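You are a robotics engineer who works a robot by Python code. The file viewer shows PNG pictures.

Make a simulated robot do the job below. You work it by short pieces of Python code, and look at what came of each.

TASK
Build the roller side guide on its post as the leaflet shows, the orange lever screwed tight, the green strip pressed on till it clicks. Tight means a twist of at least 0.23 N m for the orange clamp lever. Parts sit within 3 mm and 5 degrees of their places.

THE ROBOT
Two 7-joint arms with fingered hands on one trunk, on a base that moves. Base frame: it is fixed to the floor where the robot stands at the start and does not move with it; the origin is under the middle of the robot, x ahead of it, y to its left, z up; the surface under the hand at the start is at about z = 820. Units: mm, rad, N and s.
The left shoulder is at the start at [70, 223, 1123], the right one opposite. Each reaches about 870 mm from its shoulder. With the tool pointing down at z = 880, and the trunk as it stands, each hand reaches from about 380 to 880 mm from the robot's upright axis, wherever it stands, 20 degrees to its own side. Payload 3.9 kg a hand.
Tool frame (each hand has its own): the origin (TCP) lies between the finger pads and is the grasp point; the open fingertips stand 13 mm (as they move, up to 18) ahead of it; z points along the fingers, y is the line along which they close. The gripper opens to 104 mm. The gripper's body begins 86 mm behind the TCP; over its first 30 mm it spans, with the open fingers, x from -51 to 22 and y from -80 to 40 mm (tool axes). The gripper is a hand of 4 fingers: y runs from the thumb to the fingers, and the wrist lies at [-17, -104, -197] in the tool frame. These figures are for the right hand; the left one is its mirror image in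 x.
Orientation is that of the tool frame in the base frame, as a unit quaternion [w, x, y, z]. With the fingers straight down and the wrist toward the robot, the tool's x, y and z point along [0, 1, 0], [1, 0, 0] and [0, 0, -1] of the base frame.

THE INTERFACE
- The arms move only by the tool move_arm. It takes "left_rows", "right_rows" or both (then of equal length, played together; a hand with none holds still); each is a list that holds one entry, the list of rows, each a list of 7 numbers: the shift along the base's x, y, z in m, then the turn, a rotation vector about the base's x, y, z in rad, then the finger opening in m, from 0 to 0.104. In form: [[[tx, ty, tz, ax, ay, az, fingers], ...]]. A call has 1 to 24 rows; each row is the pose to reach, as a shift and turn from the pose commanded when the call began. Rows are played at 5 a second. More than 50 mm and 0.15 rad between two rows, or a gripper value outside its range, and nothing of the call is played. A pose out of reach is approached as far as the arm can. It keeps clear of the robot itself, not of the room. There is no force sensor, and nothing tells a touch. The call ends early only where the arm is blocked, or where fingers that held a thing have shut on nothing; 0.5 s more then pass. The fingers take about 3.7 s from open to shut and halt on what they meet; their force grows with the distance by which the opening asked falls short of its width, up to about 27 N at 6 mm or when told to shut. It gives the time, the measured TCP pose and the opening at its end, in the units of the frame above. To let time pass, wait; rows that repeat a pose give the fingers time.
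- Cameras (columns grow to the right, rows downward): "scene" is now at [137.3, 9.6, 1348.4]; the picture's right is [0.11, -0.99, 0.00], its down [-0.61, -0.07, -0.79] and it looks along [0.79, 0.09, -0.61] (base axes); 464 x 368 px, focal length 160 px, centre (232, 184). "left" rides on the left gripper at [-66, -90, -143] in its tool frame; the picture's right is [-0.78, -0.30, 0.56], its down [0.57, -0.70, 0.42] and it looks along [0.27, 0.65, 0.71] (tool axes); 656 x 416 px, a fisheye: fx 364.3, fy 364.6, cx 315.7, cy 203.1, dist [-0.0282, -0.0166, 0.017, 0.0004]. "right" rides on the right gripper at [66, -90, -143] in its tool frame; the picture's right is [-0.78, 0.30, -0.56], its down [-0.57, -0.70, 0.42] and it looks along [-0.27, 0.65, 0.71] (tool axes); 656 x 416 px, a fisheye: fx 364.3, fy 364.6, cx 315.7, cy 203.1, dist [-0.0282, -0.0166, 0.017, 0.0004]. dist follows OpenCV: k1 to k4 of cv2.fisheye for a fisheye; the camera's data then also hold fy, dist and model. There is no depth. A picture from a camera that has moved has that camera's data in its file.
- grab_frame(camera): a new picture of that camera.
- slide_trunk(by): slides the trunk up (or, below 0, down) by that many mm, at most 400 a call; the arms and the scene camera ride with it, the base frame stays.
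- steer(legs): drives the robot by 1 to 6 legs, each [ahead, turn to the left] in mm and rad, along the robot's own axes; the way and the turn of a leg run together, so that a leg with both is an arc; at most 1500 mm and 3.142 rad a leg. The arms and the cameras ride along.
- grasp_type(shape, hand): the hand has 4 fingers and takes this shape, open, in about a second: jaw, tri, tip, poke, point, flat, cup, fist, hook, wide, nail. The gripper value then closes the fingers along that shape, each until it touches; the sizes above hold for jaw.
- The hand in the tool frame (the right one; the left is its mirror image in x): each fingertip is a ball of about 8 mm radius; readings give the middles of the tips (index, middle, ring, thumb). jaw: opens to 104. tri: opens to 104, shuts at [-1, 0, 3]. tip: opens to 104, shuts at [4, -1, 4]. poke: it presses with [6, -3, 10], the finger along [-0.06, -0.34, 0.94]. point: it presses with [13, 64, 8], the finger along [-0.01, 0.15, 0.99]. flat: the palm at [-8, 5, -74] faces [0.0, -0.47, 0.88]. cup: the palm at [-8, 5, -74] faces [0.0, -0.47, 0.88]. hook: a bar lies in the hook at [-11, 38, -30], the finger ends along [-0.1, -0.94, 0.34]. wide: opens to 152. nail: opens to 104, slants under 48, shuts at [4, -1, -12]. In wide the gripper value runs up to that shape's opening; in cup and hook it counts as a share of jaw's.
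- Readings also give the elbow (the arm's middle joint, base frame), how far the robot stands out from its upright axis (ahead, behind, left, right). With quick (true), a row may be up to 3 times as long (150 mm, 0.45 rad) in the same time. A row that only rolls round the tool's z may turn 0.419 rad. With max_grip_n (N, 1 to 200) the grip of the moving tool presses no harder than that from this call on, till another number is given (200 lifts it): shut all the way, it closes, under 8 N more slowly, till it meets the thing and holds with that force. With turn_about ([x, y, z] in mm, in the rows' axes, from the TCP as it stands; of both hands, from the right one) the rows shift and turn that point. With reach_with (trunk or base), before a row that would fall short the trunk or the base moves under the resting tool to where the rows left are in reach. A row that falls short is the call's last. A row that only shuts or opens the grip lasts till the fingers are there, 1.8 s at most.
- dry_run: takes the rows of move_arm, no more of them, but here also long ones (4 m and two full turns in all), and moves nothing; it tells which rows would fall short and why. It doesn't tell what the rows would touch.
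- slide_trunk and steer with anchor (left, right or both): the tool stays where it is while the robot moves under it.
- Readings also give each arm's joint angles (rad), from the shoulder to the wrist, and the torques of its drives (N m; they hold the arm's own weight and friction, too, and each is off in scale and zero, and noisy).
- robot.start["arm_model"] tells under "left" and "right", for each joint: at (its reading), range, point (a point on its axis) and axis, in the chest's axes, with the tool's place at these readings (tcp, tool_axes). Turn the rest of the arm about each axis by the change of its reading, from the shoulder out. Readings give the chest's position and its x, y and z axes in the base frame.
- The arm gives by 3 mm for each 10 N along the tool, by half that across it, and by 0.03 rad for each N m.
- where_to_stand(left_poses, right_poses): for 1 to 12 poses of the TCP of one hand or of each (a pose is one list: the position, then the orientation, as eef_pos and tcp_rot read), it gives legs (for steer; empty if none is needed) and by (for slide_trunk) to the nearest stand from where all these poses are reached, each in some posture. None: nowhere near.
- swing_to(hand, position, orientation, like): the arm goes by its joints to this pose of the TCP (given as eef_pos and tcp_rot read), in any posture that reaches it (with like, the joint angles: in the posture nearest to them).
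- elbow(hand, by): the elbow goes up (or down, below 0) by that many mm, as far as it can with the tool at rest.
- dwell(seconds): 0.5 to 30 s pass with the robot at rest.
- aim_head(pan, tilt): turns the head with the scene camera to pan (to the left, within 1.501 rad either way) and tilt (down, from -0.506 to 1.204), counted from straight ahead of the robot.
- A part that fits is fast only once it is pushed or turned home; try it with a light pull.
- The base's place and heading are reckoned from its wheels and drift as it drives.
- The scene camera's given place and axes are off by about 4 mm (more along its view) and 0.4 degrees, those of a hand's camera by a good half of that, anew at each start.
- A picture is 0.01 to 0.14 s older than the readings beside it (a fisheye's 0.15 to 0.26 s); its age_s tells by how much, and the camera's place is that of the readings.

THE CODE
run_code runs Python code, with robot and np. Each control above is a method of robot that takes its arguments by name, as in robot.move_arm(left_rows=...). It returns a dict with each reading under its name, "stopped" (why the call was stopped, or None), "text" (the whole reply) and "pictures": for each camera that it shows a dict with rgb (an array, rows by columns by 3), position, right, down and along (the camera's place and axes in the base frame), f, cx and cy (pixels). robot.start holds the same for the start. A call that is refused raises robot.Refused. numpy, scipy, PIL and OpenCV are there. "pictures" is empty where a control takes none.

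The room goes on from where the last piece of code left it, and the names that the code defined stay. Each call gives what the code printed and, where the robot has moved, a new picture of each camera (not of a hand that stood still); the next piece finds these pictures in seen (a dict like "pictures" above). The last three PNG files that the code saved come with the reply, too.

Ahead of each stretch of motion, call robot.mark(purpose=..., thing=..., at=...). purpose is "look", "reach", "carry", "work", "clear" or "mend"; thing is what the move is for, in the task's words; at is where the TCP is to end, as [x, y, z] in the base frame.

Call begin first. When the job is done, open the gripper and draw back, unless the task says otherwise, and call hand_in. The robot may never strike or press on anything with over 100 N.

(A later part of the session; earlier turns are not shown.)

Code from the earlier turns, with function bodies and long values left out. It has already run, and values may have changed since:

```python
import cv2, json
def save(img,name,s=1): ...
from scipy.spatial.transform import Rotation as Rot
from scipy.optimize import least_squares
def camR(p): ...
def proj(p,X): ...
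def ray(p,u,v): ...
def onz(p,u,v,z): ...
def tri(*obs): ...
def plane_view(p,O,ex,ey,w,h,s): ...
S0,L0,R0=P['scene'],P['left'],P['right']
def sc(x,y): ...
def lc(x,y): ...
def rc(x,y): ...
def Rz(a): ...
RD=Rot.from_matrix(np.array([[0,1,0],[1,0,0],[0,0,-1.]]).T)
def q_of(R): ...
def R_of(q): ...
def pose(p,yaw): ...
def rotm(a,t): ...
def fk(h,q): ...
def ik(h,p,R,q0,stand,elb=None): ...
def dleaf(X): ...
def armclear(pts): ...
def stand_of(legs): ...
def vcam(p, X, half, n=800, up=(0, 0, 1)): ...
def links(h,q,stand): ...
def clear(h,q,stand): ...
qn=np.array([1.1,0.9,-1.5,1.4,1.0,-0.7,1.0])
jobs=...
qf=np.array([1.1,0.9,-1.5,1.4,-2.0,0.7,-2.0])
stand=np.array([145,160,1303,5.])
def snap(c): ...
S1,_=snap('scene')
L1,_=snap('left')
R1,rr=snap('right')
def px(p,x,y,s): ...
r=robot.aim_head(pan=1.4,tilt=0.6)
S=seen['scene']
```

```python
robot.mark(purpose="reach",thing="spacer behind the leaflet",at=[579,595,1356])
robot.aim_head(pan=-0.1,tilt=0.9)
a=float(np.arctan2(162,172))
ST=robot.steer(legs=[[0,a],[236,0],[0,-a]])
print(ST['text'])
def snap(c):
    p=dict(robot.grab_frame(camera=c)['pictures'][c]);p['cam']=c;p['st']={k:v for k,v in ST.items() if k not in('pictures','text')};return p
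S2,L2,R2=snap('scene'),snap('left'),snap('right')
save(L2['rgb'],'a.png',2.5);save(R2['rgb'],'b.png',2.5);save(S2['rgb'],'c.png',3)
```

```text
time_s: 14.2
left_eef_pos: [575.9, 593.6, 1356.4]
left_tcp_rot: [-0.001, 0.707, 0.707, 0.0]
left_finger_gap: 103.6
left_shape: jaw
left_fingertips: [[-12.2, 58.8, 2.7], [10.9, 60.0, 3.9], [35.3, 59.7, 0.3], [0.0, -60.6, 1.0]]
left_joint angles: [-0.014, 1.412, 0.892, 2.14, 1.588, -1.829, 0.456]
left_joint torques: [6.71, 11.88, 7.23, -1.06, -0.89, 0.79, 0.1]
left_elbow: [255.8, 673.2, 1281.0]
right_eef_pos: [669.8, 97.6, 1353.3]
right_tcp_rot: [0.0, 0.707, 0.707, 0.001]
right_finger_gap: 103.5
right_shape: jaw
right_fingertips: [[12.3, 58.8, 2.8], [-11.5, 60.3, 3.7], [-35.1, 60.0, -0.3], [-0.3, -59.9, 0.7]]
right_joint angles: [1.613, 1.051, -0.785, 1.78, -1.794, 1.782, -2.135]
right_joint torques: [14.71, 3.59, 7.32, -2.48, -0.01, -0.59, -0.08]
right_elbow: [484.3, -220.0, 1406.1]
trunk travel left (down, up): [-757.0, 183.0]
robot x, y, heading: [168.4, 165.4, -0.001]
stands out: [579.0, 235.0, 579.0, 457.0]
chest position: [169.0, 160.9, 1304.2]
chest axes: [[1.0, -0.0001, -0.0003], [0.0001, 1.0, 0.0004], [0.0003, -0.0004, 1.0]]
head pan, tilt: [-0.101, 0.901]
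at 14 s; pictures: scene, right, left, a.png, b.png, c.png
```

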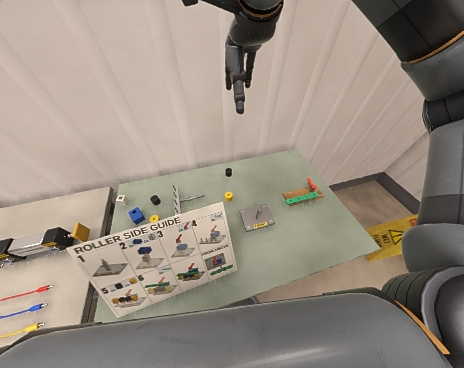

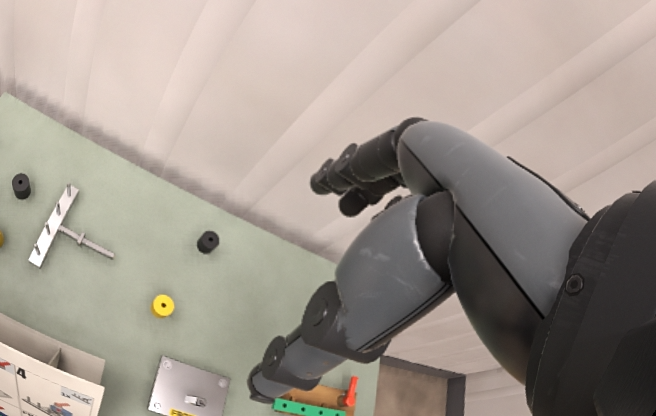

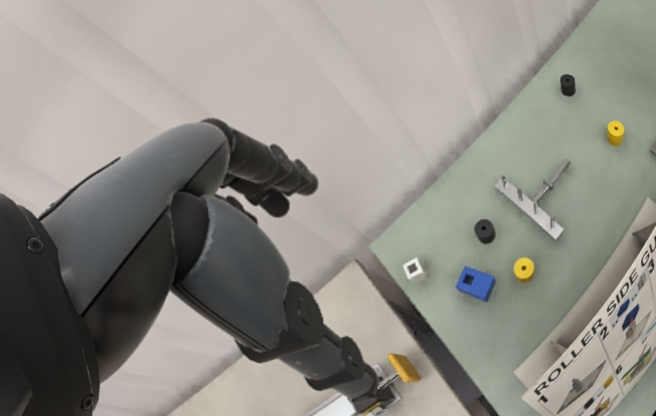

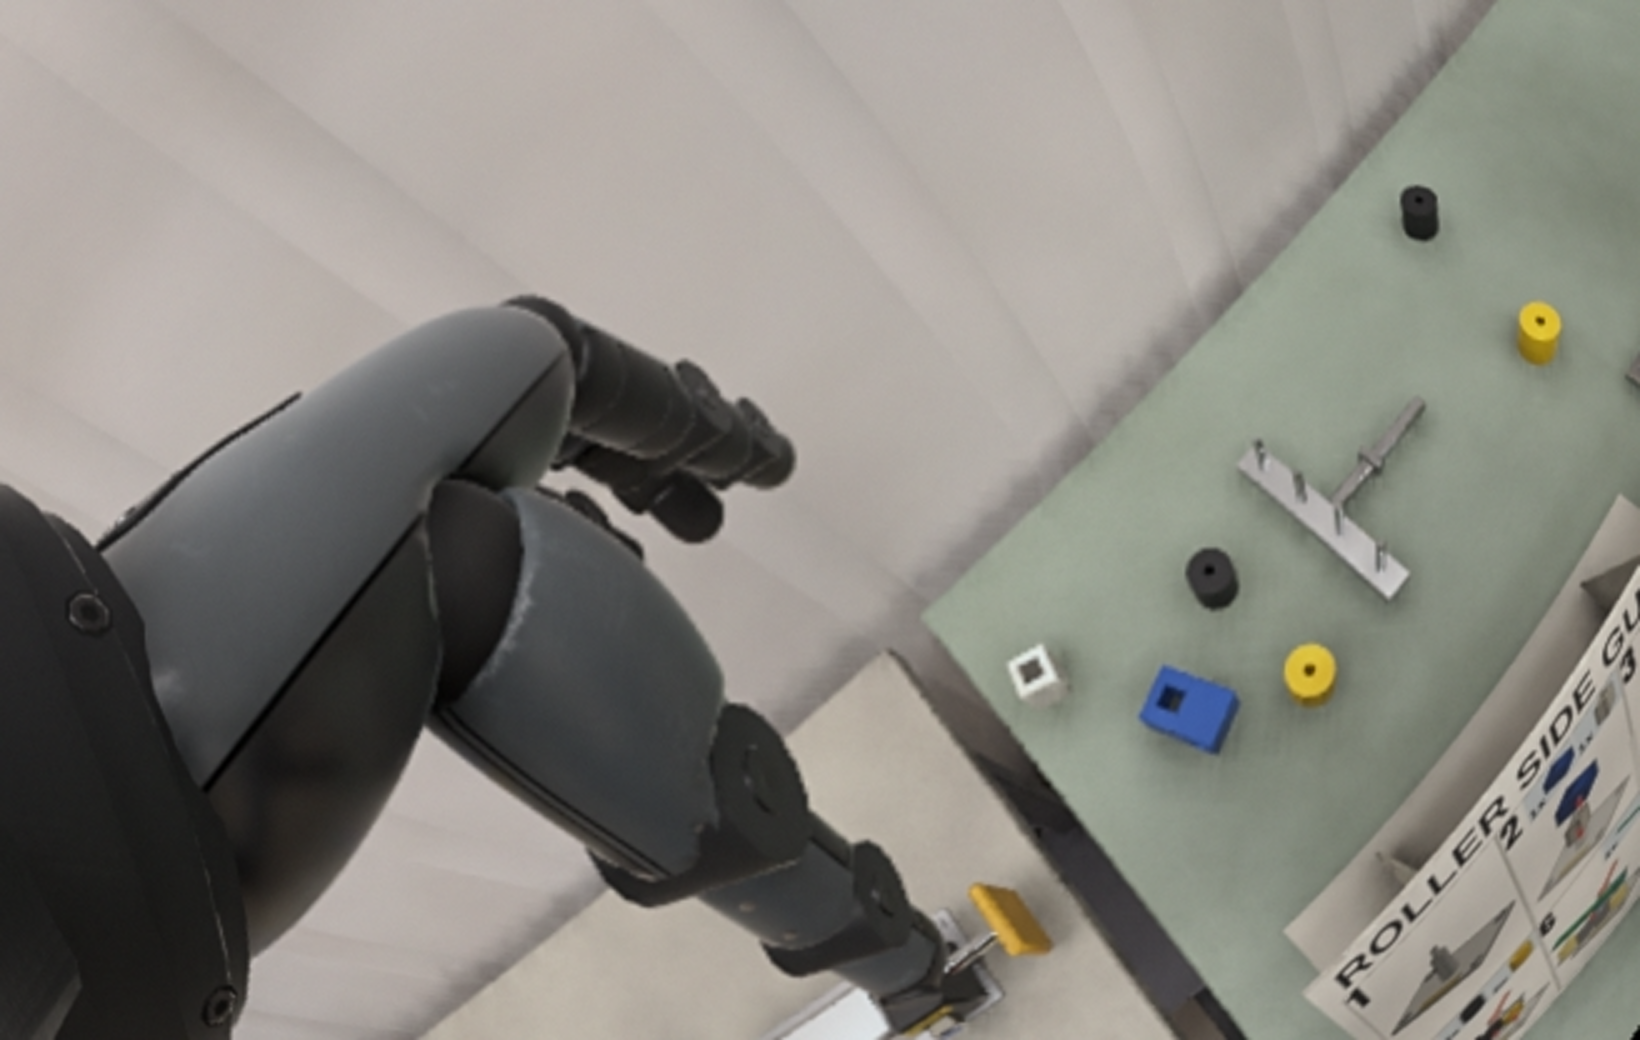

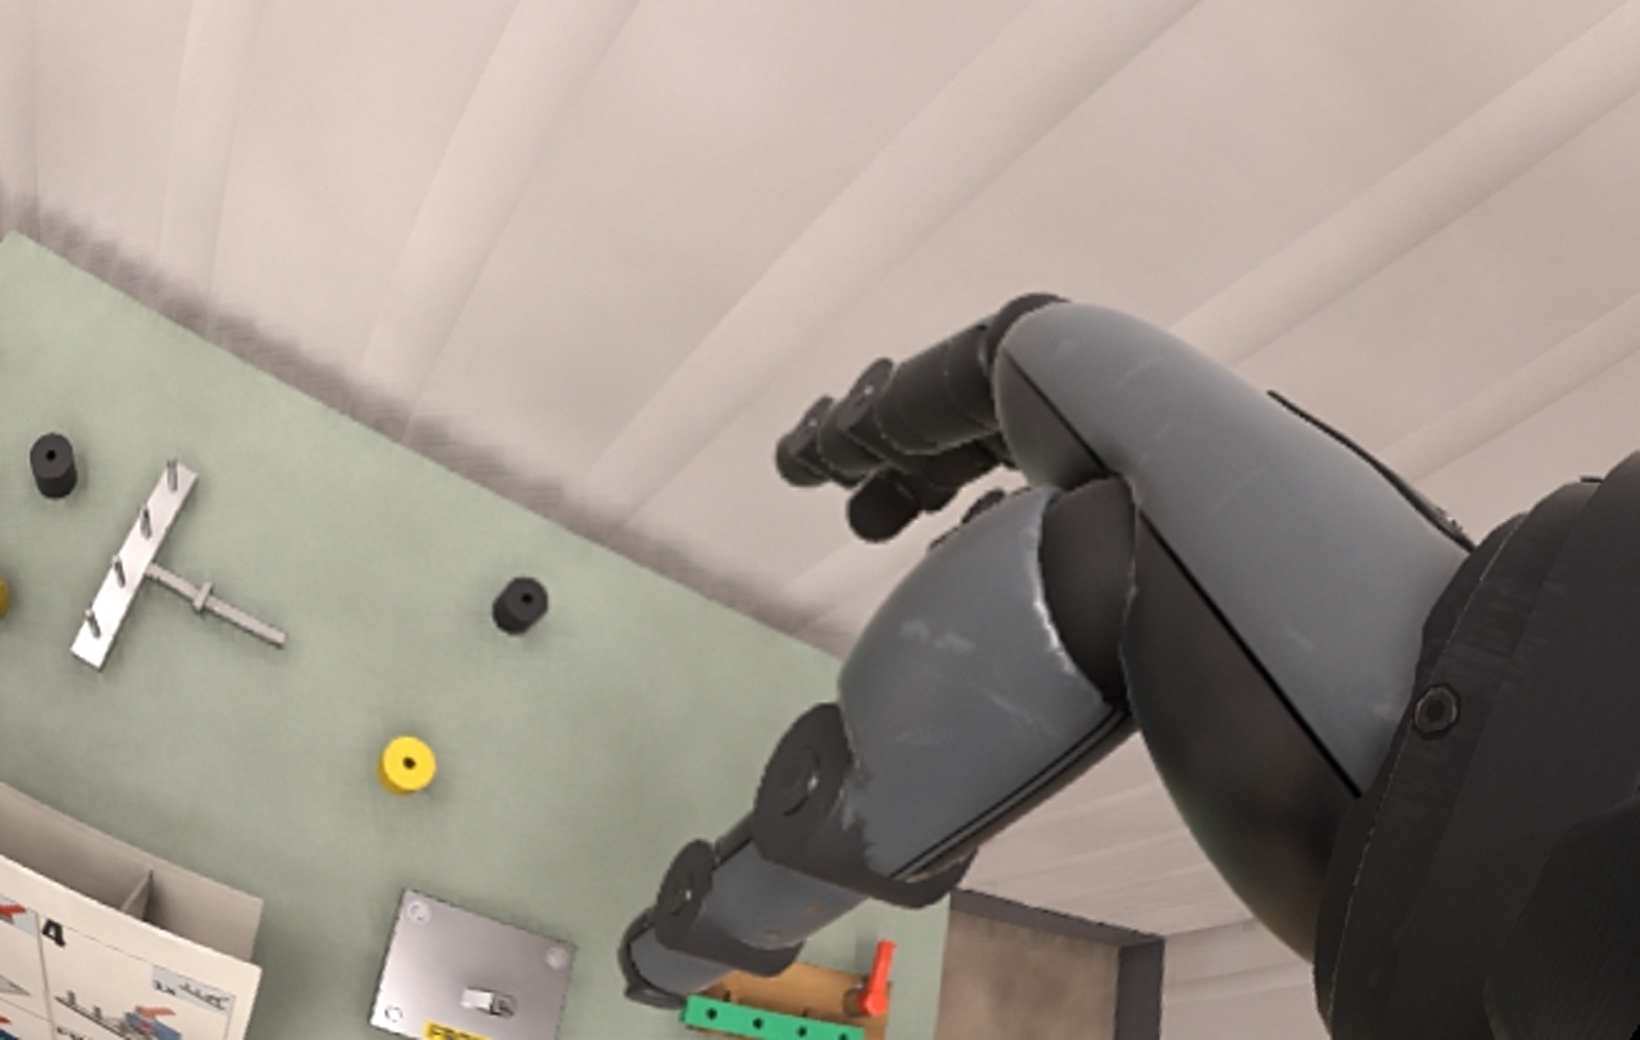

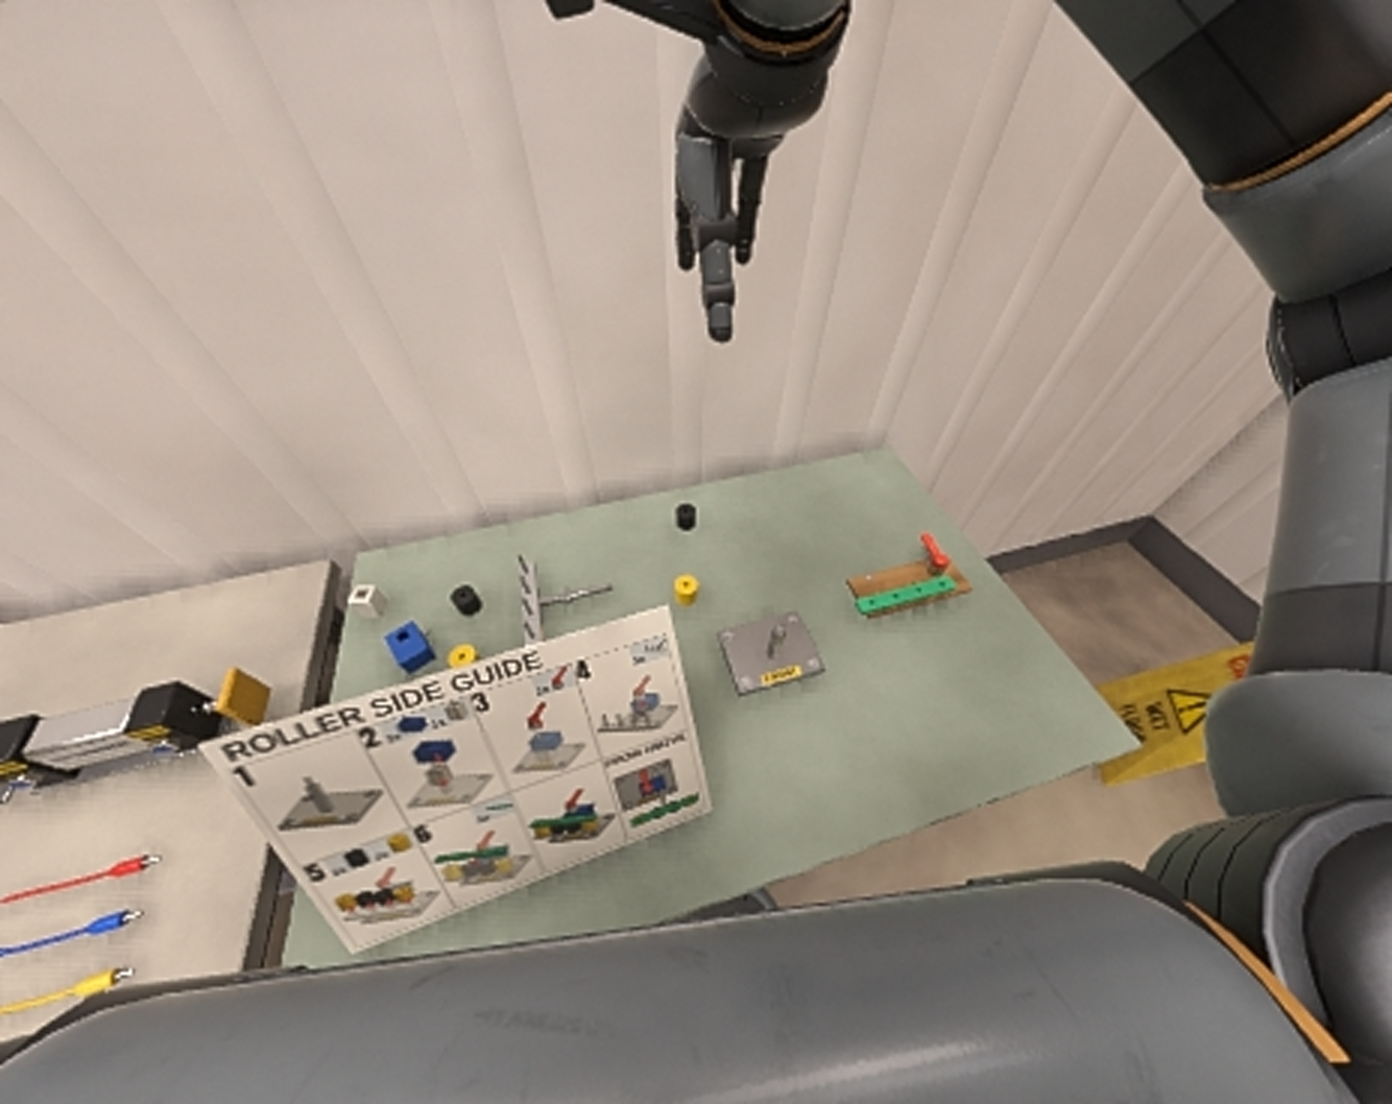

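```python
PICS={}
for n,p,c,g in [('S0',S0,'scene',0),('L0',L0,'left',0),('R0',R0,'right',0),('S1',S1,'scene',0),('L1',L1,'left',0),('R1',R1,'right',0),('S2',S2,'scene',1),('L2',L2,'left',1),('R2',R2,'right',1)]:
    p=dict(p);p['cam']=c;p['grp']=g;p['name']=n;PICS[n]=p
GRP=1
def hole(p,u,v,rad,ch=None):
    # centroid of a dark hole of about rad px
    g=p['rgb'].astype(np.float32);g=g.mean(2)
    for it in range(4):
        n=int(rad*1.7*6)
        a,b=np.meshgrid(np.arange(-n,n+1)/6,np.arange(-n,n+1)/6)
        w=cv2.remap(g,(u+a).astype(np.float32),(v+b).astype(np.float32),cv2.INTER_CUBIC)
        rr=np.hypot(a,b);bg=np.median(w[(rr>rad*1.3)&(rr<rad*1.7)]);lo=w[rr<rad*1.3].min()
        m=np.clip((bg-w)/(bg-lo+1e-6)-0.3,0,0.4)*(rr<rad*1.5)
        if m.sum()==0: break
        u+=(m*a).sum()/m.sum();v+=(m*b).sum()/m.sum()
    return float(u),float(v)
OBS={}
def addobs(n,name,x,y,s=2.5,rmm=4.,refine=True):
    p=PICS[n];u,v=(x+.5)/s-.5,(y+.5)/s-.5
    if refine:
        d=np.linalg.norm(onz(p,u,v,850)-p['position']);u,v=hole(p,u,v,max(1.6,rmm*p['f']/d))
    OBS[(n,name)]=(u,v)
for n,L in dict(L0=dict(b1=(1130,55),b2=(843,430),s1=(1531,22)),R0=dict(b1=(544,214),b2=(77,57),y1=(401,332),s1=(734,676),s2=(790,700)),
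  L1=dict(b1=(1187,195),b2=(950,530),y1=(1285,300),y2=(1024,615),s1=(1534,175),s2=(1552,149),s3=(1568,125),s4=(1583,101)),
  R1=dict(b1=(471,348),b2=(74,216),y1=(351,465),s1=(620,738),s2=(667,757),s3=(713,774)),
  L2=dict(b1=(1419,201),b2=(1210,570),y1=(1540,320),y2=(1310,670)),
  R2=dict(b1=(526,598),b2=(51,455),y1=(409,763),s1=(711,1014),s2=(757,1023),s3=(802,1031))).items():
    for k,(x,y) in L.items(): addobs(n,k,x,y)
for n,L in dict(R0=dict(pBL=(387,500),pBR=(548,579),pFL=(335,615),pFR=(510,695),TR=(188,208),BR=(82,778)),L0=dict(pFR=(1543,153),TR=(1340,10),BR=(1582,490)),
  L1=dict(pBR=(1459,260),pFR=(1531,306),pFL=(1470,391),TR=(1385,274),TL=(873,840),BL=(1150,1028),BR=(1536,602)),R1=dict(pBL=(344,602),pBR=(470,662),pFL=(307,695),pFR=(440,754),TR=(176,464),BR=(120,820)),
  R2=dict(pBL=(418,911),pBR=(556,957),pFL=(394,1014),TR=(262,968)),L2=dict(TL=(1305,995)),
  ).items():
    for k,(x,y) in L.items(): addobs(n,k,x,y,refine=False)
def showobs(keys,name='a.png',h=12,s=6):
    T=[]
    for n,k in keys:
        u,v=OBS[(n,k)];a,b=np.meshgrid(np.arange(-h*s,h*s)/s,np.arange(-h*s,h*s)/s)
        w=cv2.remap(PICS[n]['rgb'],(u+a).astype(np.float32),(v+b).astype(np.float32),cv2.INTER_CUBIC)
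        if k[0]=='b': w=(255*(w/255.)**.55).astype(np.uint8)
        cv2.drawMarker(w,(h*s,h*s),(255,0,0),cv2.MARKER_CROSS,12,1);cv2.putText(w,n+' '+k,(2,12),0,.45,(255,0,255),1);T.append(w)
    while len(T)%10:T.append(T[0]*0)
    save(np.vstack([np.hstack(T[i:i+10]) for i in range(0,len(T),10)]),name)
showobs(list(OBS))
CAL={c:np.zeros(6) for c in('left','right','scene')};GO={};PN={};PTS={}
def corr(p,cal=None,go=None,pn=None):
    cal=CAL[p['cam']] if cal is None else cal
    go=GO.get(p['grp'],np.zeros(3)) if go is None else go
    pn=PN.get(p.get('name'),np.zeros(6)) if pn is None else pn
    R=camR(p);t=p['position']+R@cal[:3]+pn[:3];R=Rot.from_rotvec(pn[3:]).as_matrix()@R@Rot.from_rotvec(cal[3:]).as_matrix()
    G=rotm([0,0,1],go[2]);c0=np.array([640,0,0.]);t=G@(t-c0)+c0+[go[0],go[1],0];R=G@R
    q=dict(p);q.update(position=t,right=R[:,0],down=R[:,1],along=R[:,2]);return q
def C(n): return corr(PICS[n])
SAMEZ=[['b1','b2','y1','y2'],['s1','s2','s3','s4'],['pBL','pBR','pFL','pFR']]
SIG={}
def BA(verbose=True):
    names=sorted({k for _,k in OBS});names=[k for k in names if sum(1 for o in OBS if o[1]==k)>=2]
    pn=sorted({n for n,_ in OBS});gs=sorted({PICS[n]['grp'] for n in pn}-{GRP});cs=['left','right','scene']
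    X0=[PTS[k] if k in PTS else tri(*[(C(n),*OBS[(n,kk)]) for n,kk in OBS if kk==k])[0] for k in names]
    sc_=np.array([2.5,2.5,3,.0045,.0045,.0045]);sp=np.array([.5,.5,.5,.001,.001,.001]);sg=np.array([8,8,.015])
    def unp(x):
        i=0;cal={c:x[6*j:6*j+6]*sc_ for j,c in enumerate(cs)};i=18
        go={g:x[i+3*j:i+3*j+3]*sg for j,g in enumerate(gs)};i+=3*len(gs)
        P_={n:x[i+6*j:i+6*j+6]*sp for j,n in enumerate(pn)};i+=6*len(pn)
        return cal,go,P_,dict(zip(names,x[i:].reshape(-1,3))),i
    by={n:[k for nn,k in OBS if nn==n and k in names] for n in pn}
    def f(x,rep=False):
        cal,go,P_,X,i=unp(x);e=[x[:i]]
        for n in pn:
            if not by[n]: continue
            p=PICS[n];q=corr(p,cal[p['cam']],go.get(p['grp'],np.zeros(3)),P_[n])
            d=proj(q,np.array([X[k] for k in by[n]]))-np.array([OBS[(n,k)] for k in by[n]])
            if rep: print(n,'rms %.2f'%np.sqrt((d**2).mean()),[(k,dd.round(1).tolist()) for k,dd in zip(by[n],d) if abs(dd).max()>.8])
            e.append((d/np.array([SIG.get(k,.25 if k[0] in 'bys' else .5) for k in by[n]])[:,None]).ravel())
        for G in SAMEZ:
            z=np.array([X[k][2] for k in G if k in X])
            if len(z): e.append((z-z.mean())/.2)
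        return np.concatenate(e)
    x0=np.concatenate([np.concatenate([CAL[c]/sc_ for c in cs]),np.zeros(3*len(gs)+6*len(pn)),np.ravel(X0)])
    s=least_squares(f,x0,loss='soft_l1',f_scale=2.5,max_nfev=25)
    cal,go,P_,X,i=unp(s.x);CAL.update(cal);GO.clear();GO.update(go);PN.update(P_);PTS.update(X)
    if verbose:
        f(s.x,True);sd=np.sqrt(np.diag(np.linalg.pinv(s.jac.T@s.jac)))
        for j,c in enumerate(cs[:2]):print(c,cal[c][:3],np.degrees(cal[c][3:]),'+-',(sd[6*j:6*j+6]*sc_)[:3])
        print(go)
        for j,k in enumerate(names):print(k,X[k].round(1),sd[i+3*j:i+3*j+3].round(1))
BA()
```

```text
L0 rms 0.22 []
L1 rms 0.55 [('TL', [-0.5, 2.4]), ('BR', [-0.2, -1.2])]
L2 rms 0.48 [('TL', [0.3, -1.4])]
R0 rms 0.25 []
R1 rms 0.11 []
R2 rms 0.25 []
left [-0.598 -1.134  0.353] [ 0.067 -0.108  0.036] +- [1.955 2.007 2.201]
right [-0.765  1.007 -0.457] [ 0.161  0.089 -0.078] +- [2.013 1.949 2.194]
{0: array([-4.983, -0.667, -0.003])}
BR [422.8 112.9 821.2] [2.7 2.5 3.4]
TL [ 470.8  553.2 1079. ] [2.5 2.2 3.6]
TR [ 568.9  147.6 1083.8] [2.3 2.2 2.5]
b1 [919.  100.8 857. ] [3.  2.7 3.3]
b2 [768.3 476.8 857. ] [2.6 2.3 3.3]
pBL [663.1  57.3 834.2] [2.8 2.6 3.4]
pBR [683.2 -50.7 834.1] [2.9 2.9 3.4]
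pFL [584.4  42.2 834.2] [2.7 2.6 3.4]
pFR [604.5 -65.2 834.1] [2.9 2.9 3.4]
s1 [ 693.3 -183.1  845.1] [3.1 3.3 3.4]
s2 [ 701.1 -226.1  845.1] [3.2 3.4 3.4]
s3 [ 709.1 -269.6  845.1] [3.2 3.6 3.4]
y1 [751.8 115.4 856.9] [2.6 2.5 3.3]
y2 [657.3 456.4 857. ] [2.5 2.2 3.3]
at 14 s; pictures: a.png
```

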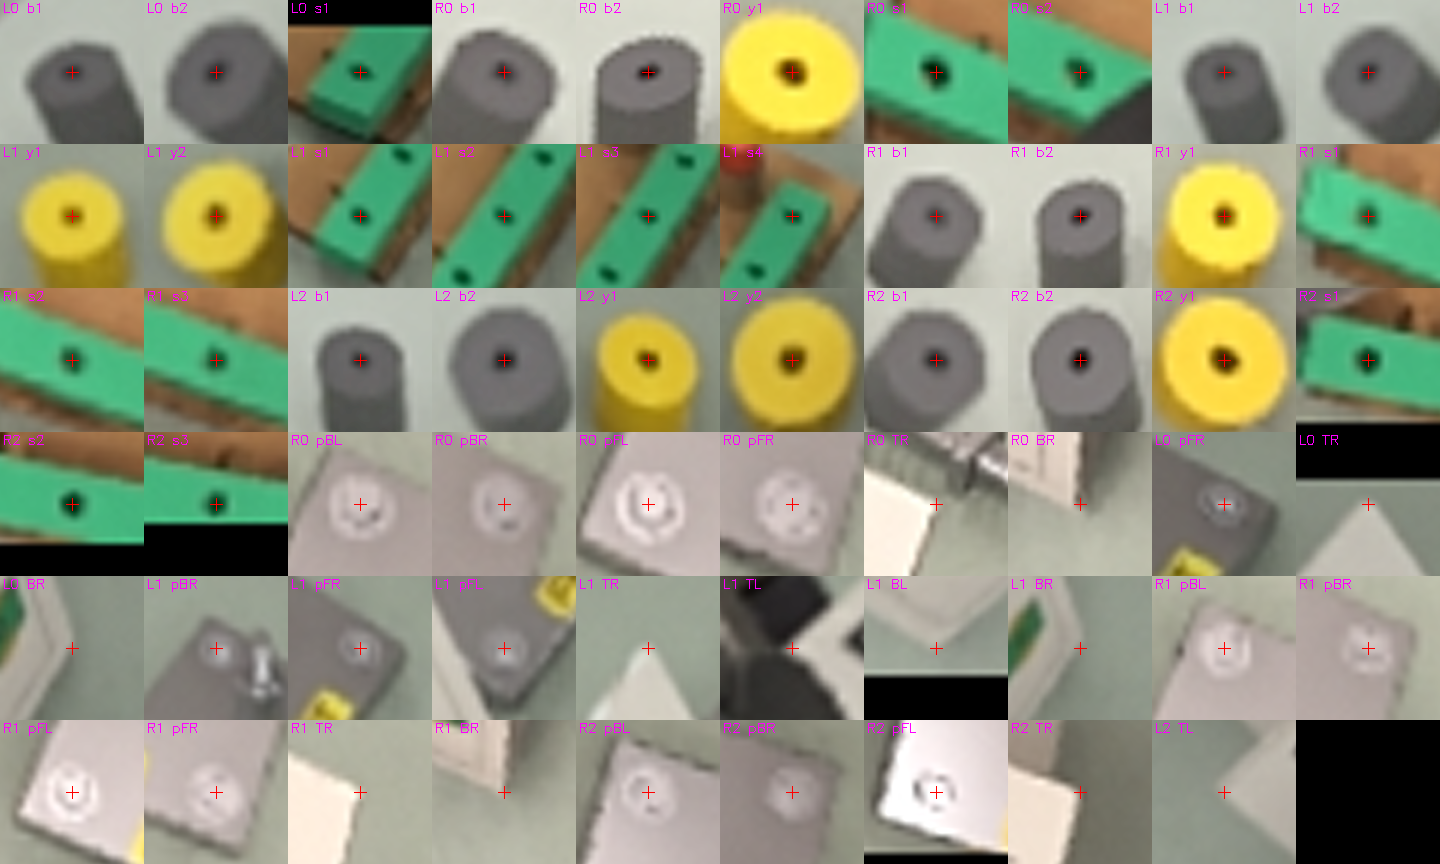

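```python
del OBS[('L1','TL')]
TR=np.array([568.9,147.6,1083.8]);BR=np.array([422.8,112.9,821]);TL=onz(C('L2'),*OBS[('L2','TL')],1083.8);print(TL)
ex=TR-TL;W=np.linalg.norm(ex);ex/=W;ey=BR-TR;ey-=ex*(ey@ex);H=np.linalg.norm(ey);ey/=H
def meas(h): return np.array(ST[h+'_eef_pos'],float),R_of(ST[h+'_tcp_rot'])
CMD={h:[*meas(h),104.] for h in('left','right')}
def standnow():
    ax=np.array(ST['chest axes']);return np.array([*ST['chest position'],np.degrees(np.arctan2(ax[0][1],ax[0][0]))])
def D(yaw): return Rz(yaw)*RD
def status(h):
    p,R=meas(h);q=np.array(ST[h+'_joint angles'])
    e=(R*RD.inv()).as_euler('ZYX',degrees=True)
    print(h,'t',ST['time_s'],'stopped',ST['stopped'],'pos',p,'ypr',e.round(2),'err',(p-CMD[h][0]).round(1),np.degrees((R*CMD[h][1].inv()).as_rotvec()).round(2),'gap',ST[h+'_finger_gap'])
    print('   tips',ST[h+'_fingertips'])
    print('   q',q,'tau',ST[h+'_joint torques'],'elbow',ST[h+'_elbow'],'chest',standnow().round(1),'clear',clear(h,q,standnow()))
def path(h,wps,v=40,w=0.12,blend=40):
    # wps: (pos,R or None,grip or None); corners are rounded, speed eased in and out
    P_=[CMD[h][0]];Rs=[CMD[h][1]];G=[CMD[h][2]]
    for p,R,g in wps:
        P_.append(np.array(p,float));Rs.append(Rs[-1] if R is None else R);G.append(G[-1] if g is None else g)
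    P_=np.array(P_);dt=[max(np.linalg.norm(P_[i+1]-P_[i])/v,(Rs[i+1]*Rs[i].inv()).magnitude()/w,1e-3) for i in range(len(wps))]
    T=np.concatenate([[0],np.cumsum(dt)])
    from scipy.spatial.transform import Slerp
    sl=Slerp(T,Rot.concatenate(Rs))
    if T[-1]<=1: steps=np.array([1.])
    elif T[-1]<=2: steps=np.array([1.,1.])
    else: steps=np.array([.5]+[1.]*int(np.ceil(T[-1]-1.4))+[.6,.3])
    ts=np.minimum(np.cumsum(steps)/steps.sum()*T[-1],T[-1]);out=[]
    for t in ts:
        b=min(blend/v,t,T[-1]-t);tt=t+np.linspace(-b,b,9)
        out.append((np.array([np.interp(tt,T,P_[:,k]).mean() for k in range(3)]),sl(t),float(np.interp(t,T,G))))
    return out
def rows_of(h,seq):
    p0,R0_,_=CMD[h]
    return [[[*map(float,(p-p0)/1000),*map(float,(R*R0_.inv()).as_rotvec()),float(np.clip(g,0,104))/1000] for p,R,g in seq]]
LOG=[]
def play(seqs,quiet=False,**kw):
    global ST
    n=max(len(s) for s in seqs.values());seqs={h:s+[s[-1]]*(n-len(s)) for h,s in seqs.items()}
    for i in range(0,n,24):
        ST=robot.move_arm(**{h+'_rows':rows_of(h,s[i:i+24]) for h,s in seqs.items()},**kw)
        for h,s in seqs.items(): CMD[h]=list(s[i:i+24][-1])
        LOG.append(({h:list(CMD[h]) for h in CMD},{k:v for k,v in ST.items() if k!='pictures'}))
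        if ST['stopped']:
            print('STOPPED',ST['stopped']);break
    if not quiet:
        for h in seqs: status(h)
    return not ST['stopped']
def go(h,wps,v=40,w=0.12,blend=40,**kw): return play({h:path(h,wps,v,w,blend)},**kw)
def dry(h,wps):
    s=path(h,wps);s=[s[int(i)] for i in np.unique(np.linspace(0,len(s)-1,24).round())]
    print(robot.dry_run(**{h+'_rows':rows_of(h,s)})['text'][:400])
CNT={'left':3,'right':3,'scene':3}
def shot(c):
    p=snap(c);n=c[0].upper()+str(CNT[c]);CNT[c]+=1;p['grp']=GRP;p['name']=n;PICS[n]=p;print('pic',n);return n
q,e,pts=ik('right',[790,-140,930],D(70),qn,standnow(),elb=1250);print(q,e,pts[3])
robot.mark(purpose="reach",thing="orange clamp lever (waits beside the post, its camera on the post)",at=[790,-140,930])
try:
    ST=robot.swing_to(hand='right',position=[790,-140,930],orientation=q_of(D(70)),like=[float(a) for a in q])
    CMD['right']=[np.array([790,-140,930.]),D(70),104.];status('right')
except robot.Refused as ee: print(ee)
robot.mark(purpose="reach",thing="spacer",at=[780,633,960])
ST=robot.grasp_type(shape='tri',hand='left')
dry('left',[([760,630,1000],D(-2),70),([780,633,850],D(-2),60)])
go('left',[([765,630,990],D(-2),70)],v=45)
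a=shot('left');b=shot('right')
save(PICS[a]['rgb'],'a.png',2.5);save(PICS[b]['rgb'],'b.png',2.5)
```

```text
[ 469.653  553.846 1083.8  ]
[ 0.927  1.088 -1.101  1.26   2.045 -0.963 -1.146] 0.0028246123385952436 [ 441.451 -274.195 1249.762]
right t 19.5 stopped None pos [ 789.9 -140.4  930.1] ypr [70.08  0.13  0.09] err [-0.1 -0.4  0.1] [-0.09  0.13  0.08] gap 103.6
   tips [[12.3, 58.8, 2.8], [-11.5, 60.3, 3.7], [-35.1, 60.0, -0.3], [-0.3, -59.9, 0.7]]
   q [ 0.908  1.079 -1.065  1.255  2.019 -0.981 -1.14 ] tau [15.97, 8.41, 7.51, 2.08, -0.22, 0.49, -0.06] elbow [439.7, -270.1, 1245.6] chest [ 168.9  161.4 1304.    -0. ] clear [428. 396. 382. 373.]
every row is in reach
left fingertips at the last pose, as now bent (base frame): [[838.0, 620.0, 847.0], [840.0, 643.0, 846.0], [773.0, 664.0, 899.0], [720.0, 636.0, 849.0]]
left t 23.2 stopped None pos [764.3 631.3 989.6] ypr [-2.11 -0.   -0.16] err [-0.7  1.3 -0.4] [-0.16  0.   -0.11] gap 69.6
   tips [[-10.9, 42.2, 3.0], [10.9, 43.2, 4.1], [30.9, -6.7, -54.1], [-0.8, -43.1, 2.4]]
   q [ 0.187  1.084 -0.175  1.646  0.983 -0.991  0.201] tau [12.42, 12.44, 8.76, 3.96, -1.18, 0.8, 0.23] elbow [308.2, 636.6, 1174.3] chest [ 168.7  161.4 1304.    -0. ] clear [127. 113. 207. 207.]
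pic L3
pic R3
at 23 s; pictures: scene, right, left, a.png, b.png
```

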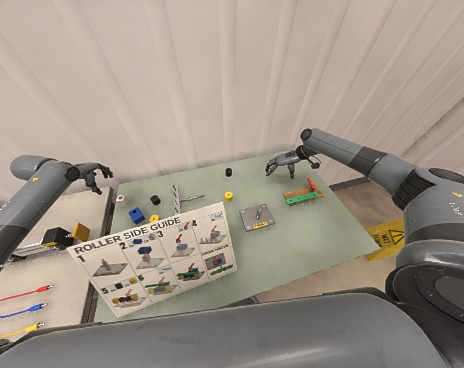

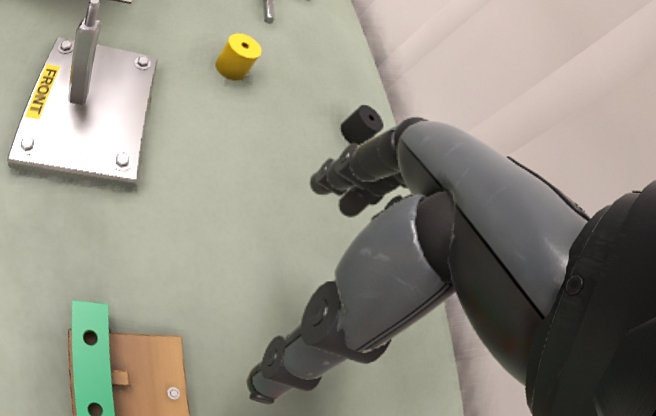

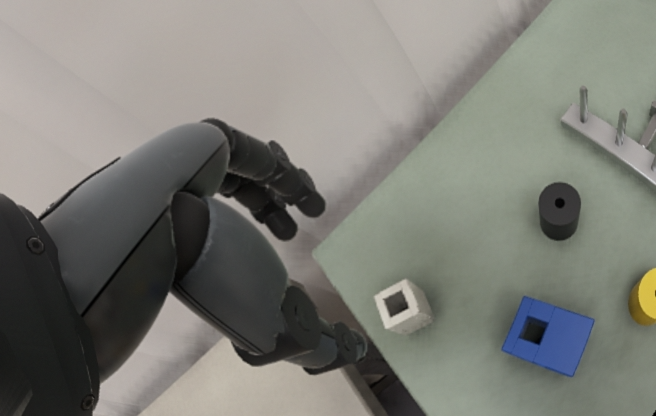

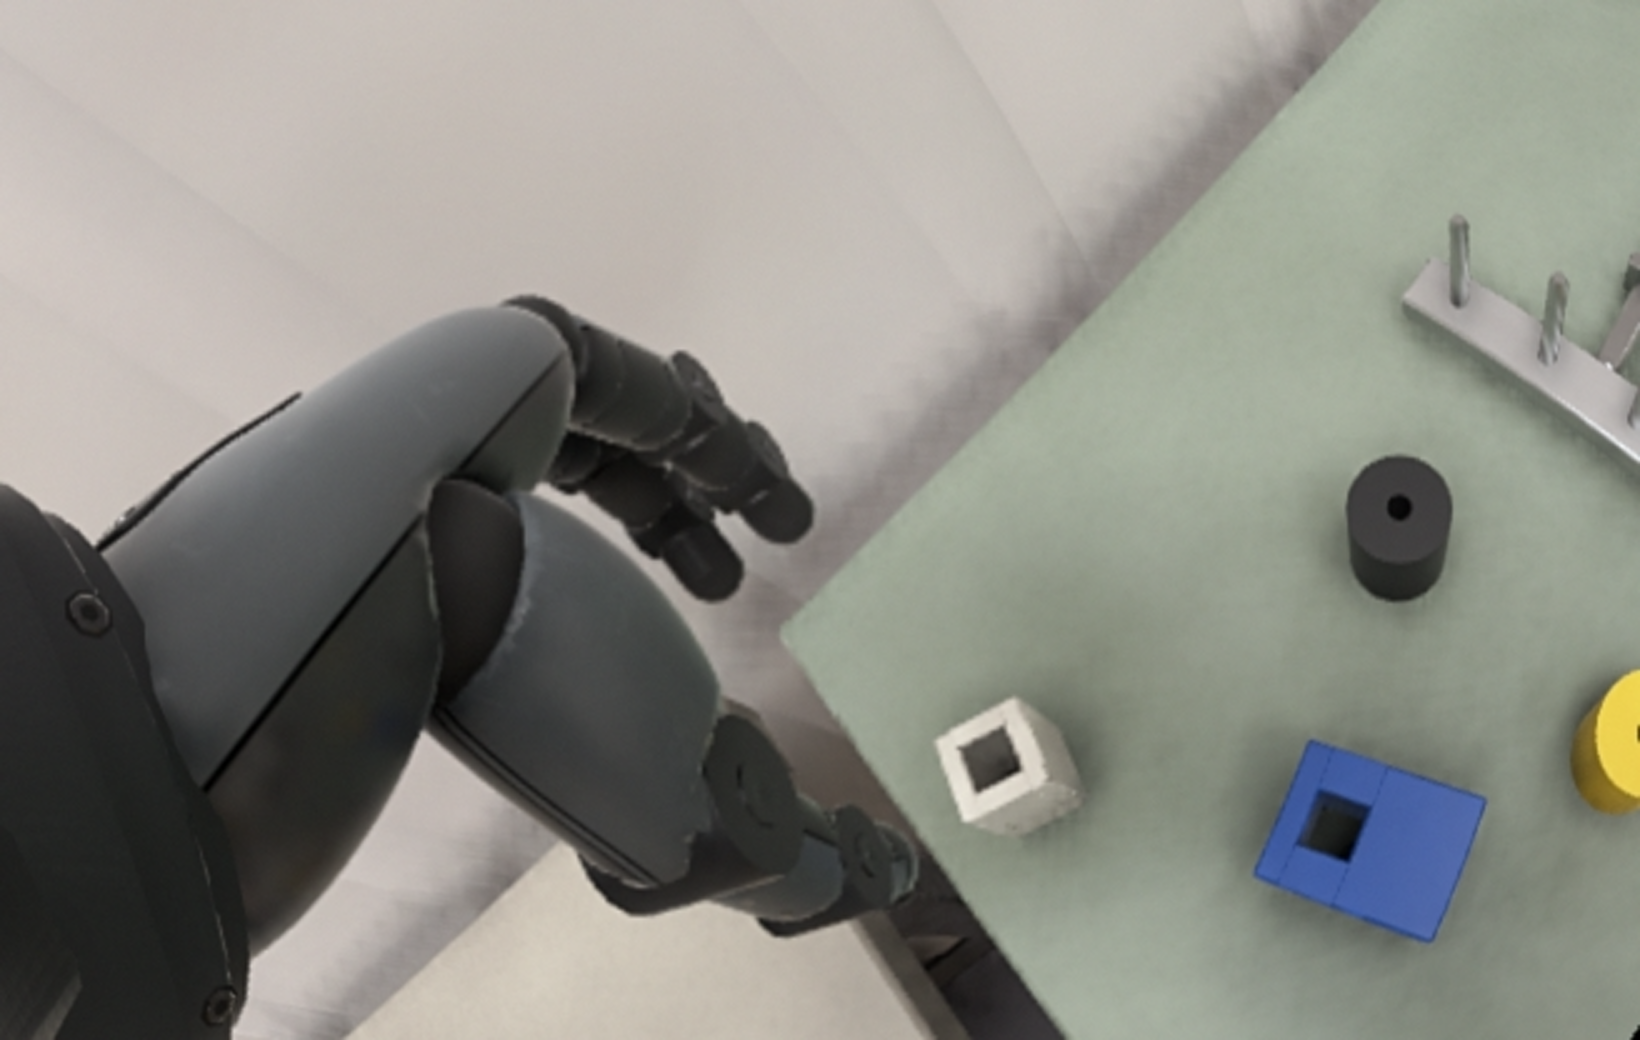

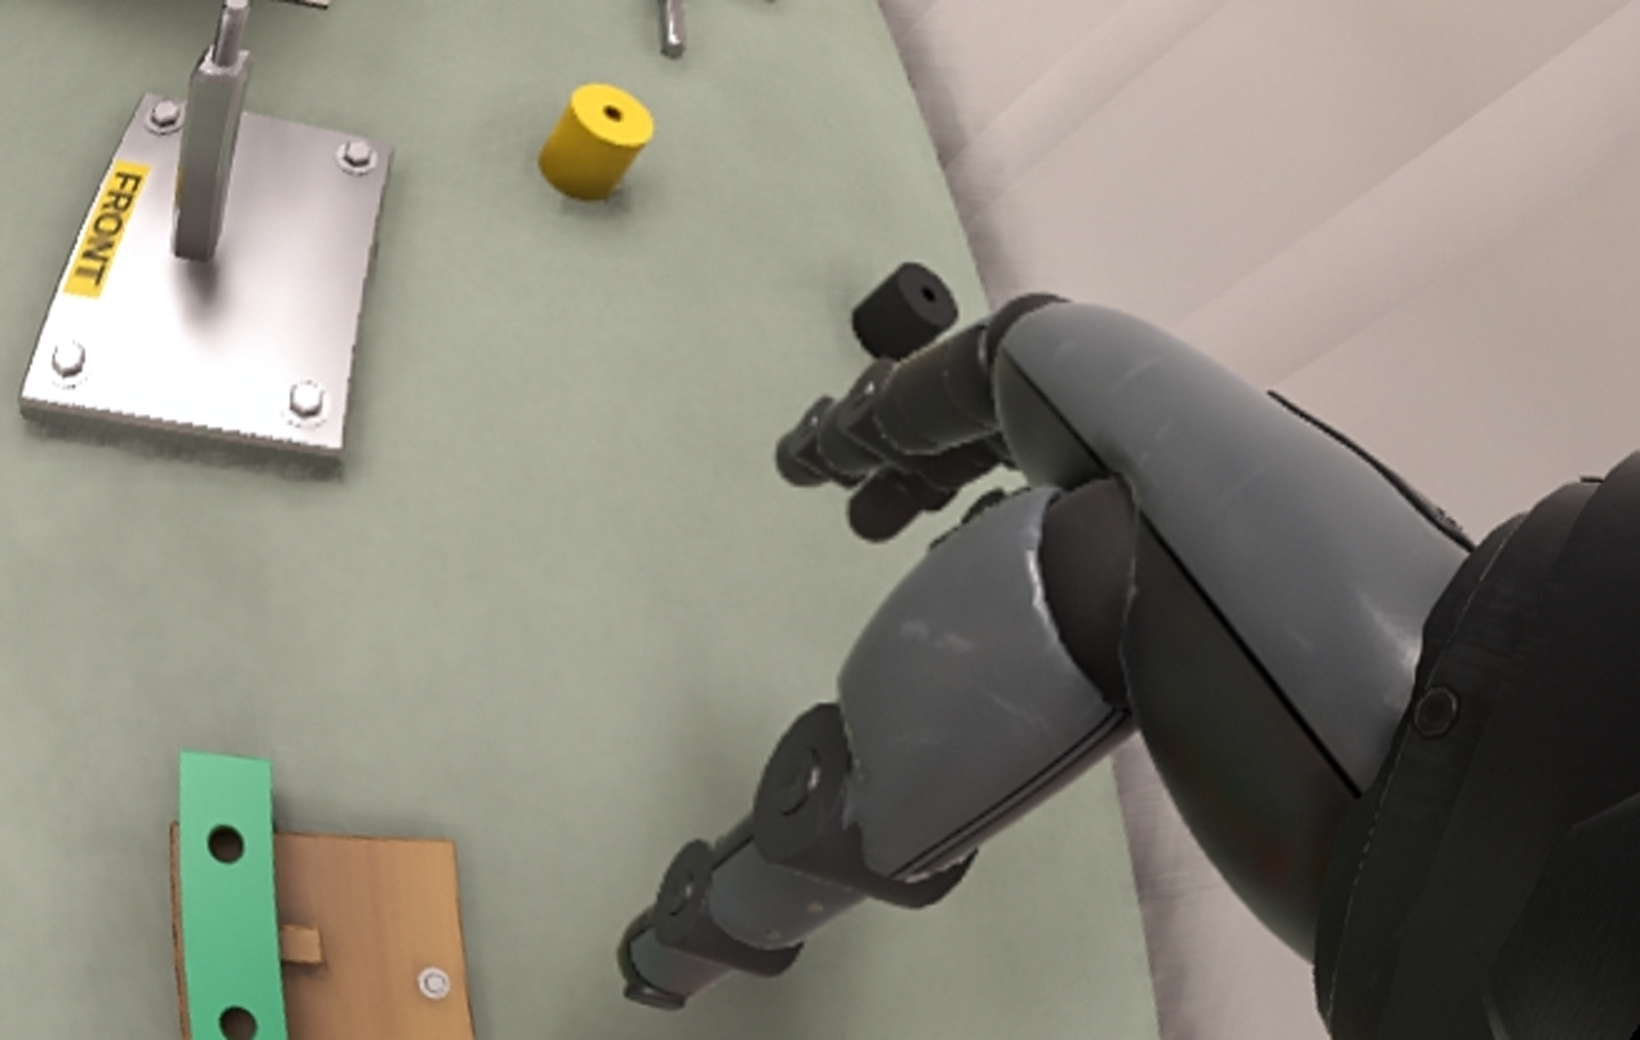

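```python
for k,(x,y) in dict(y1=(612,113),b1=(929,293),s1=(226,843),s2=(238,1023)).items(): addobs('R3',k,x,y,rmm=4.5 if k[0]=='s' else 4)
addobs('L3','b2',1400,507)
for k,(x,y) in dict(pFL=(165,111),pBL=(358,152),pFR=(67,356),pBR=(306,396)).items(): addobs('R3',k,x,y,refine=False)
BA()
def box_edges(c,R,size,cam,n=8,top_hole=None,all_=False):
    # c: centre, R 3x3; returns sample points and tangents of the visible edges
    h=np.array(size)/2.;lc_=R.T@(cam-c);X=[];T=[]
    for ax in range(3):
        a,b=[k for k in range(3) if k!=ax]
        for sa in(-1,1):
            for sb in(-1,1):
                va,vb=sa*lc_[a]-h[a],sb*lc_[b]-h[b]
                if not all_ and max(va,vb)<0: continue
                for t in np.linspace(-.85,.85,n):
                    p=np.zeros(3);p[ax]=t*h[ax];p[a]=sa*h[a];p[b]=sb*h[b];X.append(c+R@p);T.append(R[:,ax])
    return np.array(X),np.array(T)
def rect_edges(c,R,w,l,n=6):
    X=[];T=[]
    for ax,h1,h2 in((0,w/2,l/2),(1,l/2,w/2)):
        for s in(-1,1):
            for t in np.linspace(-.75,.75,n): X.append(c+R[:,ax]*t*h1+R[:,1-ax]*s*h2);T.append(R[:,ax])
    return np.array(X),np.array(T)
def circ_edges(c,R,r,n=20,a0=0,a1=2*np.pi):
    a=np.linspace(a0,a1,n,endpoint=False)+(a1-a0)/n/2
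    return c+r*(np.cos(a)[:,None]*R[:,0]+np.sin(a)[:,None]*R[:,1]),-np.sin(a)[:,None]*R[:,0]+np.cos(a)[:,None]*R[:,1]
def cyl_edges(top,R,r,hh,cam,parts='tsb',n=10):
    l=R.T@(cam-top);a=np.arctan2(l[1],l[0]);b=np.arccos(min(1,r/np.hypot(l[0],l[1])));E=[]
    if 't' in parts:E.append(circ_edges(top,R,r,24))
    if 'b' in parts:E.append(circ_edges(top-R[:,2]*hh,R,r,14,a-b,a+b))
    if 's' in parts:
        for s in(-1,1):
            p=top+r*(np.cos(a+s*b)*R[:,0]+np.sin(a+s*b)*R[:,1]);E.append((p-np.linspace(.08,.92,n)[:,None]*hh*R[:,2],np.tile(R[:,2],(n,1))))
    return cat(*E)
def cat(*E): return np.vstack([e[0] for e in E]),np.vstack([e[1] for e in E])
def find_edges(p,X,T,rng,thr=4):
    uv=proj(p,X);t=proj(p,X+T*.2)-uv;t/=np.linalg.norm(t,axis=1)[:,None]+1e-9;nn=np.stack([-t[:,1],t[:,0]],1)
    s=np.arange(-rng-.5,rng+.51,.125);im=p['rgb'].astype(np.float32);pr=0
    for o in(-1,0,1):
        q=(uv[:,None]+s[None,:,None]*nn[:,None]+o*.8*t[:,None]).astype(np.float32);pr=pr+cv2.remap(im,q[...,0],q[...,1],cv2.INTER_CUBIC)/3
    g=np.linalg.norm(pr[:,8:]-pr[:,:-8],axis=2);ss=s[4:-4];k=(g*np.exp(-.5*(ss/(1.3*rng))**2)).argmax(1)
    for _ in range(8):
        i=np.arange(len(k));kl=np.maximum(k-1,0);kr=np.minimum(k+1,len(ss)-1);k=np.where(g[i,kl]>g[i,k],kl,np.where(g[i,kr]>g[i,k],kr,k))
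    hh,ww=im.shape[:2]
    ok=(g[np.arange(len(k)),k]>thr)&(k>0)&(k<len(ss)-1)&(uv[:,0]>3)&(uv[:,0]<ww-4)&(uv[:,1]>3)&(uv[:,1]<hh-4)
    if p.get('mask') is not None: ok&=p['mask'][np.clip(uv[:,1].round().astype(int),0,hh-1),np.clip(uv[:,0].round().astype(int),0,ww-1)]==0
    return uv+ss[k][:,None]*nn,nn,ok
def efit(model,x0,pics,sig=None,rngs=(5,3,2,1.5,1.5),verbose=True):
    x=np.array(x0,float);x0=x.copy();sig=np.full(len(x),1e3) if sig is None else np.array(sig,float)
    for rng in rngs:
        M=[find_edges(p,*model(x,p),rng) for p in pics]
        def f(y):
            e=[]
            for p,(e_,nn,ok) in zip(pics,M):
                X=model(y,p)[0]
                if len(X)!=len(e_): X=model(x,p)[0]
                e.append((((proj(p,X)-e_)*nn).sum(1))[ok]/.4)
            return np.concatenate(e+[np.repeat((y-x0)/sig/5,25)])
        s=least_squares(f,x,loss='cauchy',f_scale=rng*.7);x=s.x
    if verbose: print('fit',x.round(2),'sd',np.sqrt(np.diag(np.linalg.pinv(s.jac.T@s.jac))).round(2),'med px %.2f'%(np.median(abs(s.fun[:-25*len(x)]))*.4),'n',len(s.fun)-25*len(x))
    return x
def over(p,E,c,half=40,n=600,gam=1):
    v=vcam(p,c,half,n);im=v['rgb'].copy()
    if gam!=1: im=(255*(im/255.)**gam).astype(np.uint8)
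    if E is not None:
        for uv in proj(v,E[0]): cv2.circle(im,(int(round(uv[0])),int(round(uv[1]))),1,(255,0,0),-1)
    return im
def RZ(a): return Rz(a).as_matrix()
def RT(yaw,tx=0,ty=0): return (Rot.from_rotvec(np.radians([tx,ty,0]))*Rz(yaw)).as_matrix()
def m_sp(x,p):
    R=RZ(x[3]);return cat(box_edges(x[:3]-[0,0,x[5]/2],R,[x[4],x[4],x[5]],p['position']),rect_edges(x[:3],R,x[6],x[6]))
t=tri(px(C('L3'),990,758,2.5),px(C('L2'),1031,669,2.5),px(C('L1'),799,613,2.5));print(t)
xs=efit(m_sp,[*t[0],-2,31,45,18],[C('L3'),C('L2'),C('L1')])
def m_bl(x,p):
    # x[:3] top centre of the post hole; yaw: the block's short side direction; long side runs along -y
    R=RZ(x[3]);return cat(box_edges(x[:3]+R@[0,-x[8],-x[6]/2],R,[x[4],x[5],x[6]],p['position']),rect_edges(x[:3],R,x[7],x[7]))
t=tri(px(C('L3'),1334,826,2.5),px(C('L2'),1171,698,2.5),px(C('L1'),907,638,2.5));print(t)
xb=efit(m_bl,[*t[0],-55,44,60,32,18,14],[C('L3'),C('L2'),C('L1')])
save(np.vstack([np.hstack([over(C(n),m_sp(xs,C(n)),xs[:3]-[0,0,20],40,500) for n in('L3','L2','L1')]),np.hstack([over(C(n),m_bl(xb,C(n)),xb[:3]-[10,8,15],50,500) for n in('L3','L2','L1')])]),'a.png')
q=np.array(ST['left_joint angles'])
for el in (None,1230,1280):
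    q2,e,pts=ik('left',[780,633,852],D(-2),q,standnow(),elb=el);print(q2,e,pts[3],clear('left',q2,standnow()))
```

```text
L0 rms 0.21 []
L1 rms 0.31 [('BR', [-0.3, -1.1])]
L2 rms 0.09 []
L3 rms 0.05 []
R0 rms 0.37 []
R1 rms 0.24 []
R2 rms 0.35 []
R3 rms 0.60 [('s2', [0.5, -2.0])]
left [ 1.769 -2.714 -0.822] [0.043 0.044 0.01 ] +- [1.764 1.642 1.875]
right [-0.184  3.034 -1.557] [ 0.078  0.28  -0.151] +- [1.459 1.393 1.728]
{0: array([-4.729, -0.501, -0.004])}
BR [421.3 109.6 823.1] [1.3 1.6 2.8]
TR [ 567.1  144.8 1084.8] [1.1 1.2 2.2]
b1 [916.7  96.9 857.4] [0.9 0.9 2.3]
b2 [766.6 472.4 857.3] [1.4 1.2 2.3]
pBL [661.2  53.8 836.2] [1.  1.1 2.3]
pBR [681.  -53.6 836.3] [1.  1.1 2.3]
pFL [582.6  39.2 836.3] [1.1 1.2 2.3]
pFR [602.5 -68.2 836.2] [1.2 1.2 2.3]
s1 [ 691.1 -185.5  847.1] [1.1 1.1 2.4]
s2 [ 698.4 -231.2  846.8] [1.2 1.3 2.5]
s3 [ 706.6 -273.   846.9] [1.3 1.3 2.5]
y1 [749.9 111.5 857.3] [0.9 0.9 2.3]
y2 [655.6 452.2 857.3] [1.4 1.3 2.3]
(array([780.842, 627.964, 864.436]), [array([-0.4,  0.1]), array([ 0.1, -0.1]), array([0. , 0.1])])
fit [781.31 628.54 862.25  -5.54  31.82  44.56  17.12] sd [0.31 0.18 0.68 0.35 0.16 0.58 0.19] med px 0.26 n 274
(array([700.302, 548.41 , 856.007]), [array([ 0.2, -0.2]), array([-0.1,  0. ]), array([-0. ,  0.1])])
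fit [700.69 548.65 854.89 -55.73  43.58  61.9   34.25  17.43  13.12] sd [0.13 0.09 0.39 0.14 0.17 0.18 0.73 0.16 0.15] med px 0.16 n 268
[ 0.274  0.865 -0.344  1.285  0.892 -0.743  0.056] 0.0003615268899784744 [ 338.663  592.701 1125.807] [ 61.  53. 208. 233.]
[ 0.637  1.237 -1.206  1.332  1.115 -0.342  0.491] 0.0015915279528623154 [ 374.589  634.106 1229.324] [120. 101. 195. 233.]
[ 1.004  1.268 -1.854  1.304  0.847 -0.069  1.061] 0.01926477960631229 [ 409.723  625.314 1275.862] [145. 119. 190. 233.]
at 23 s; pictures: a.png
```

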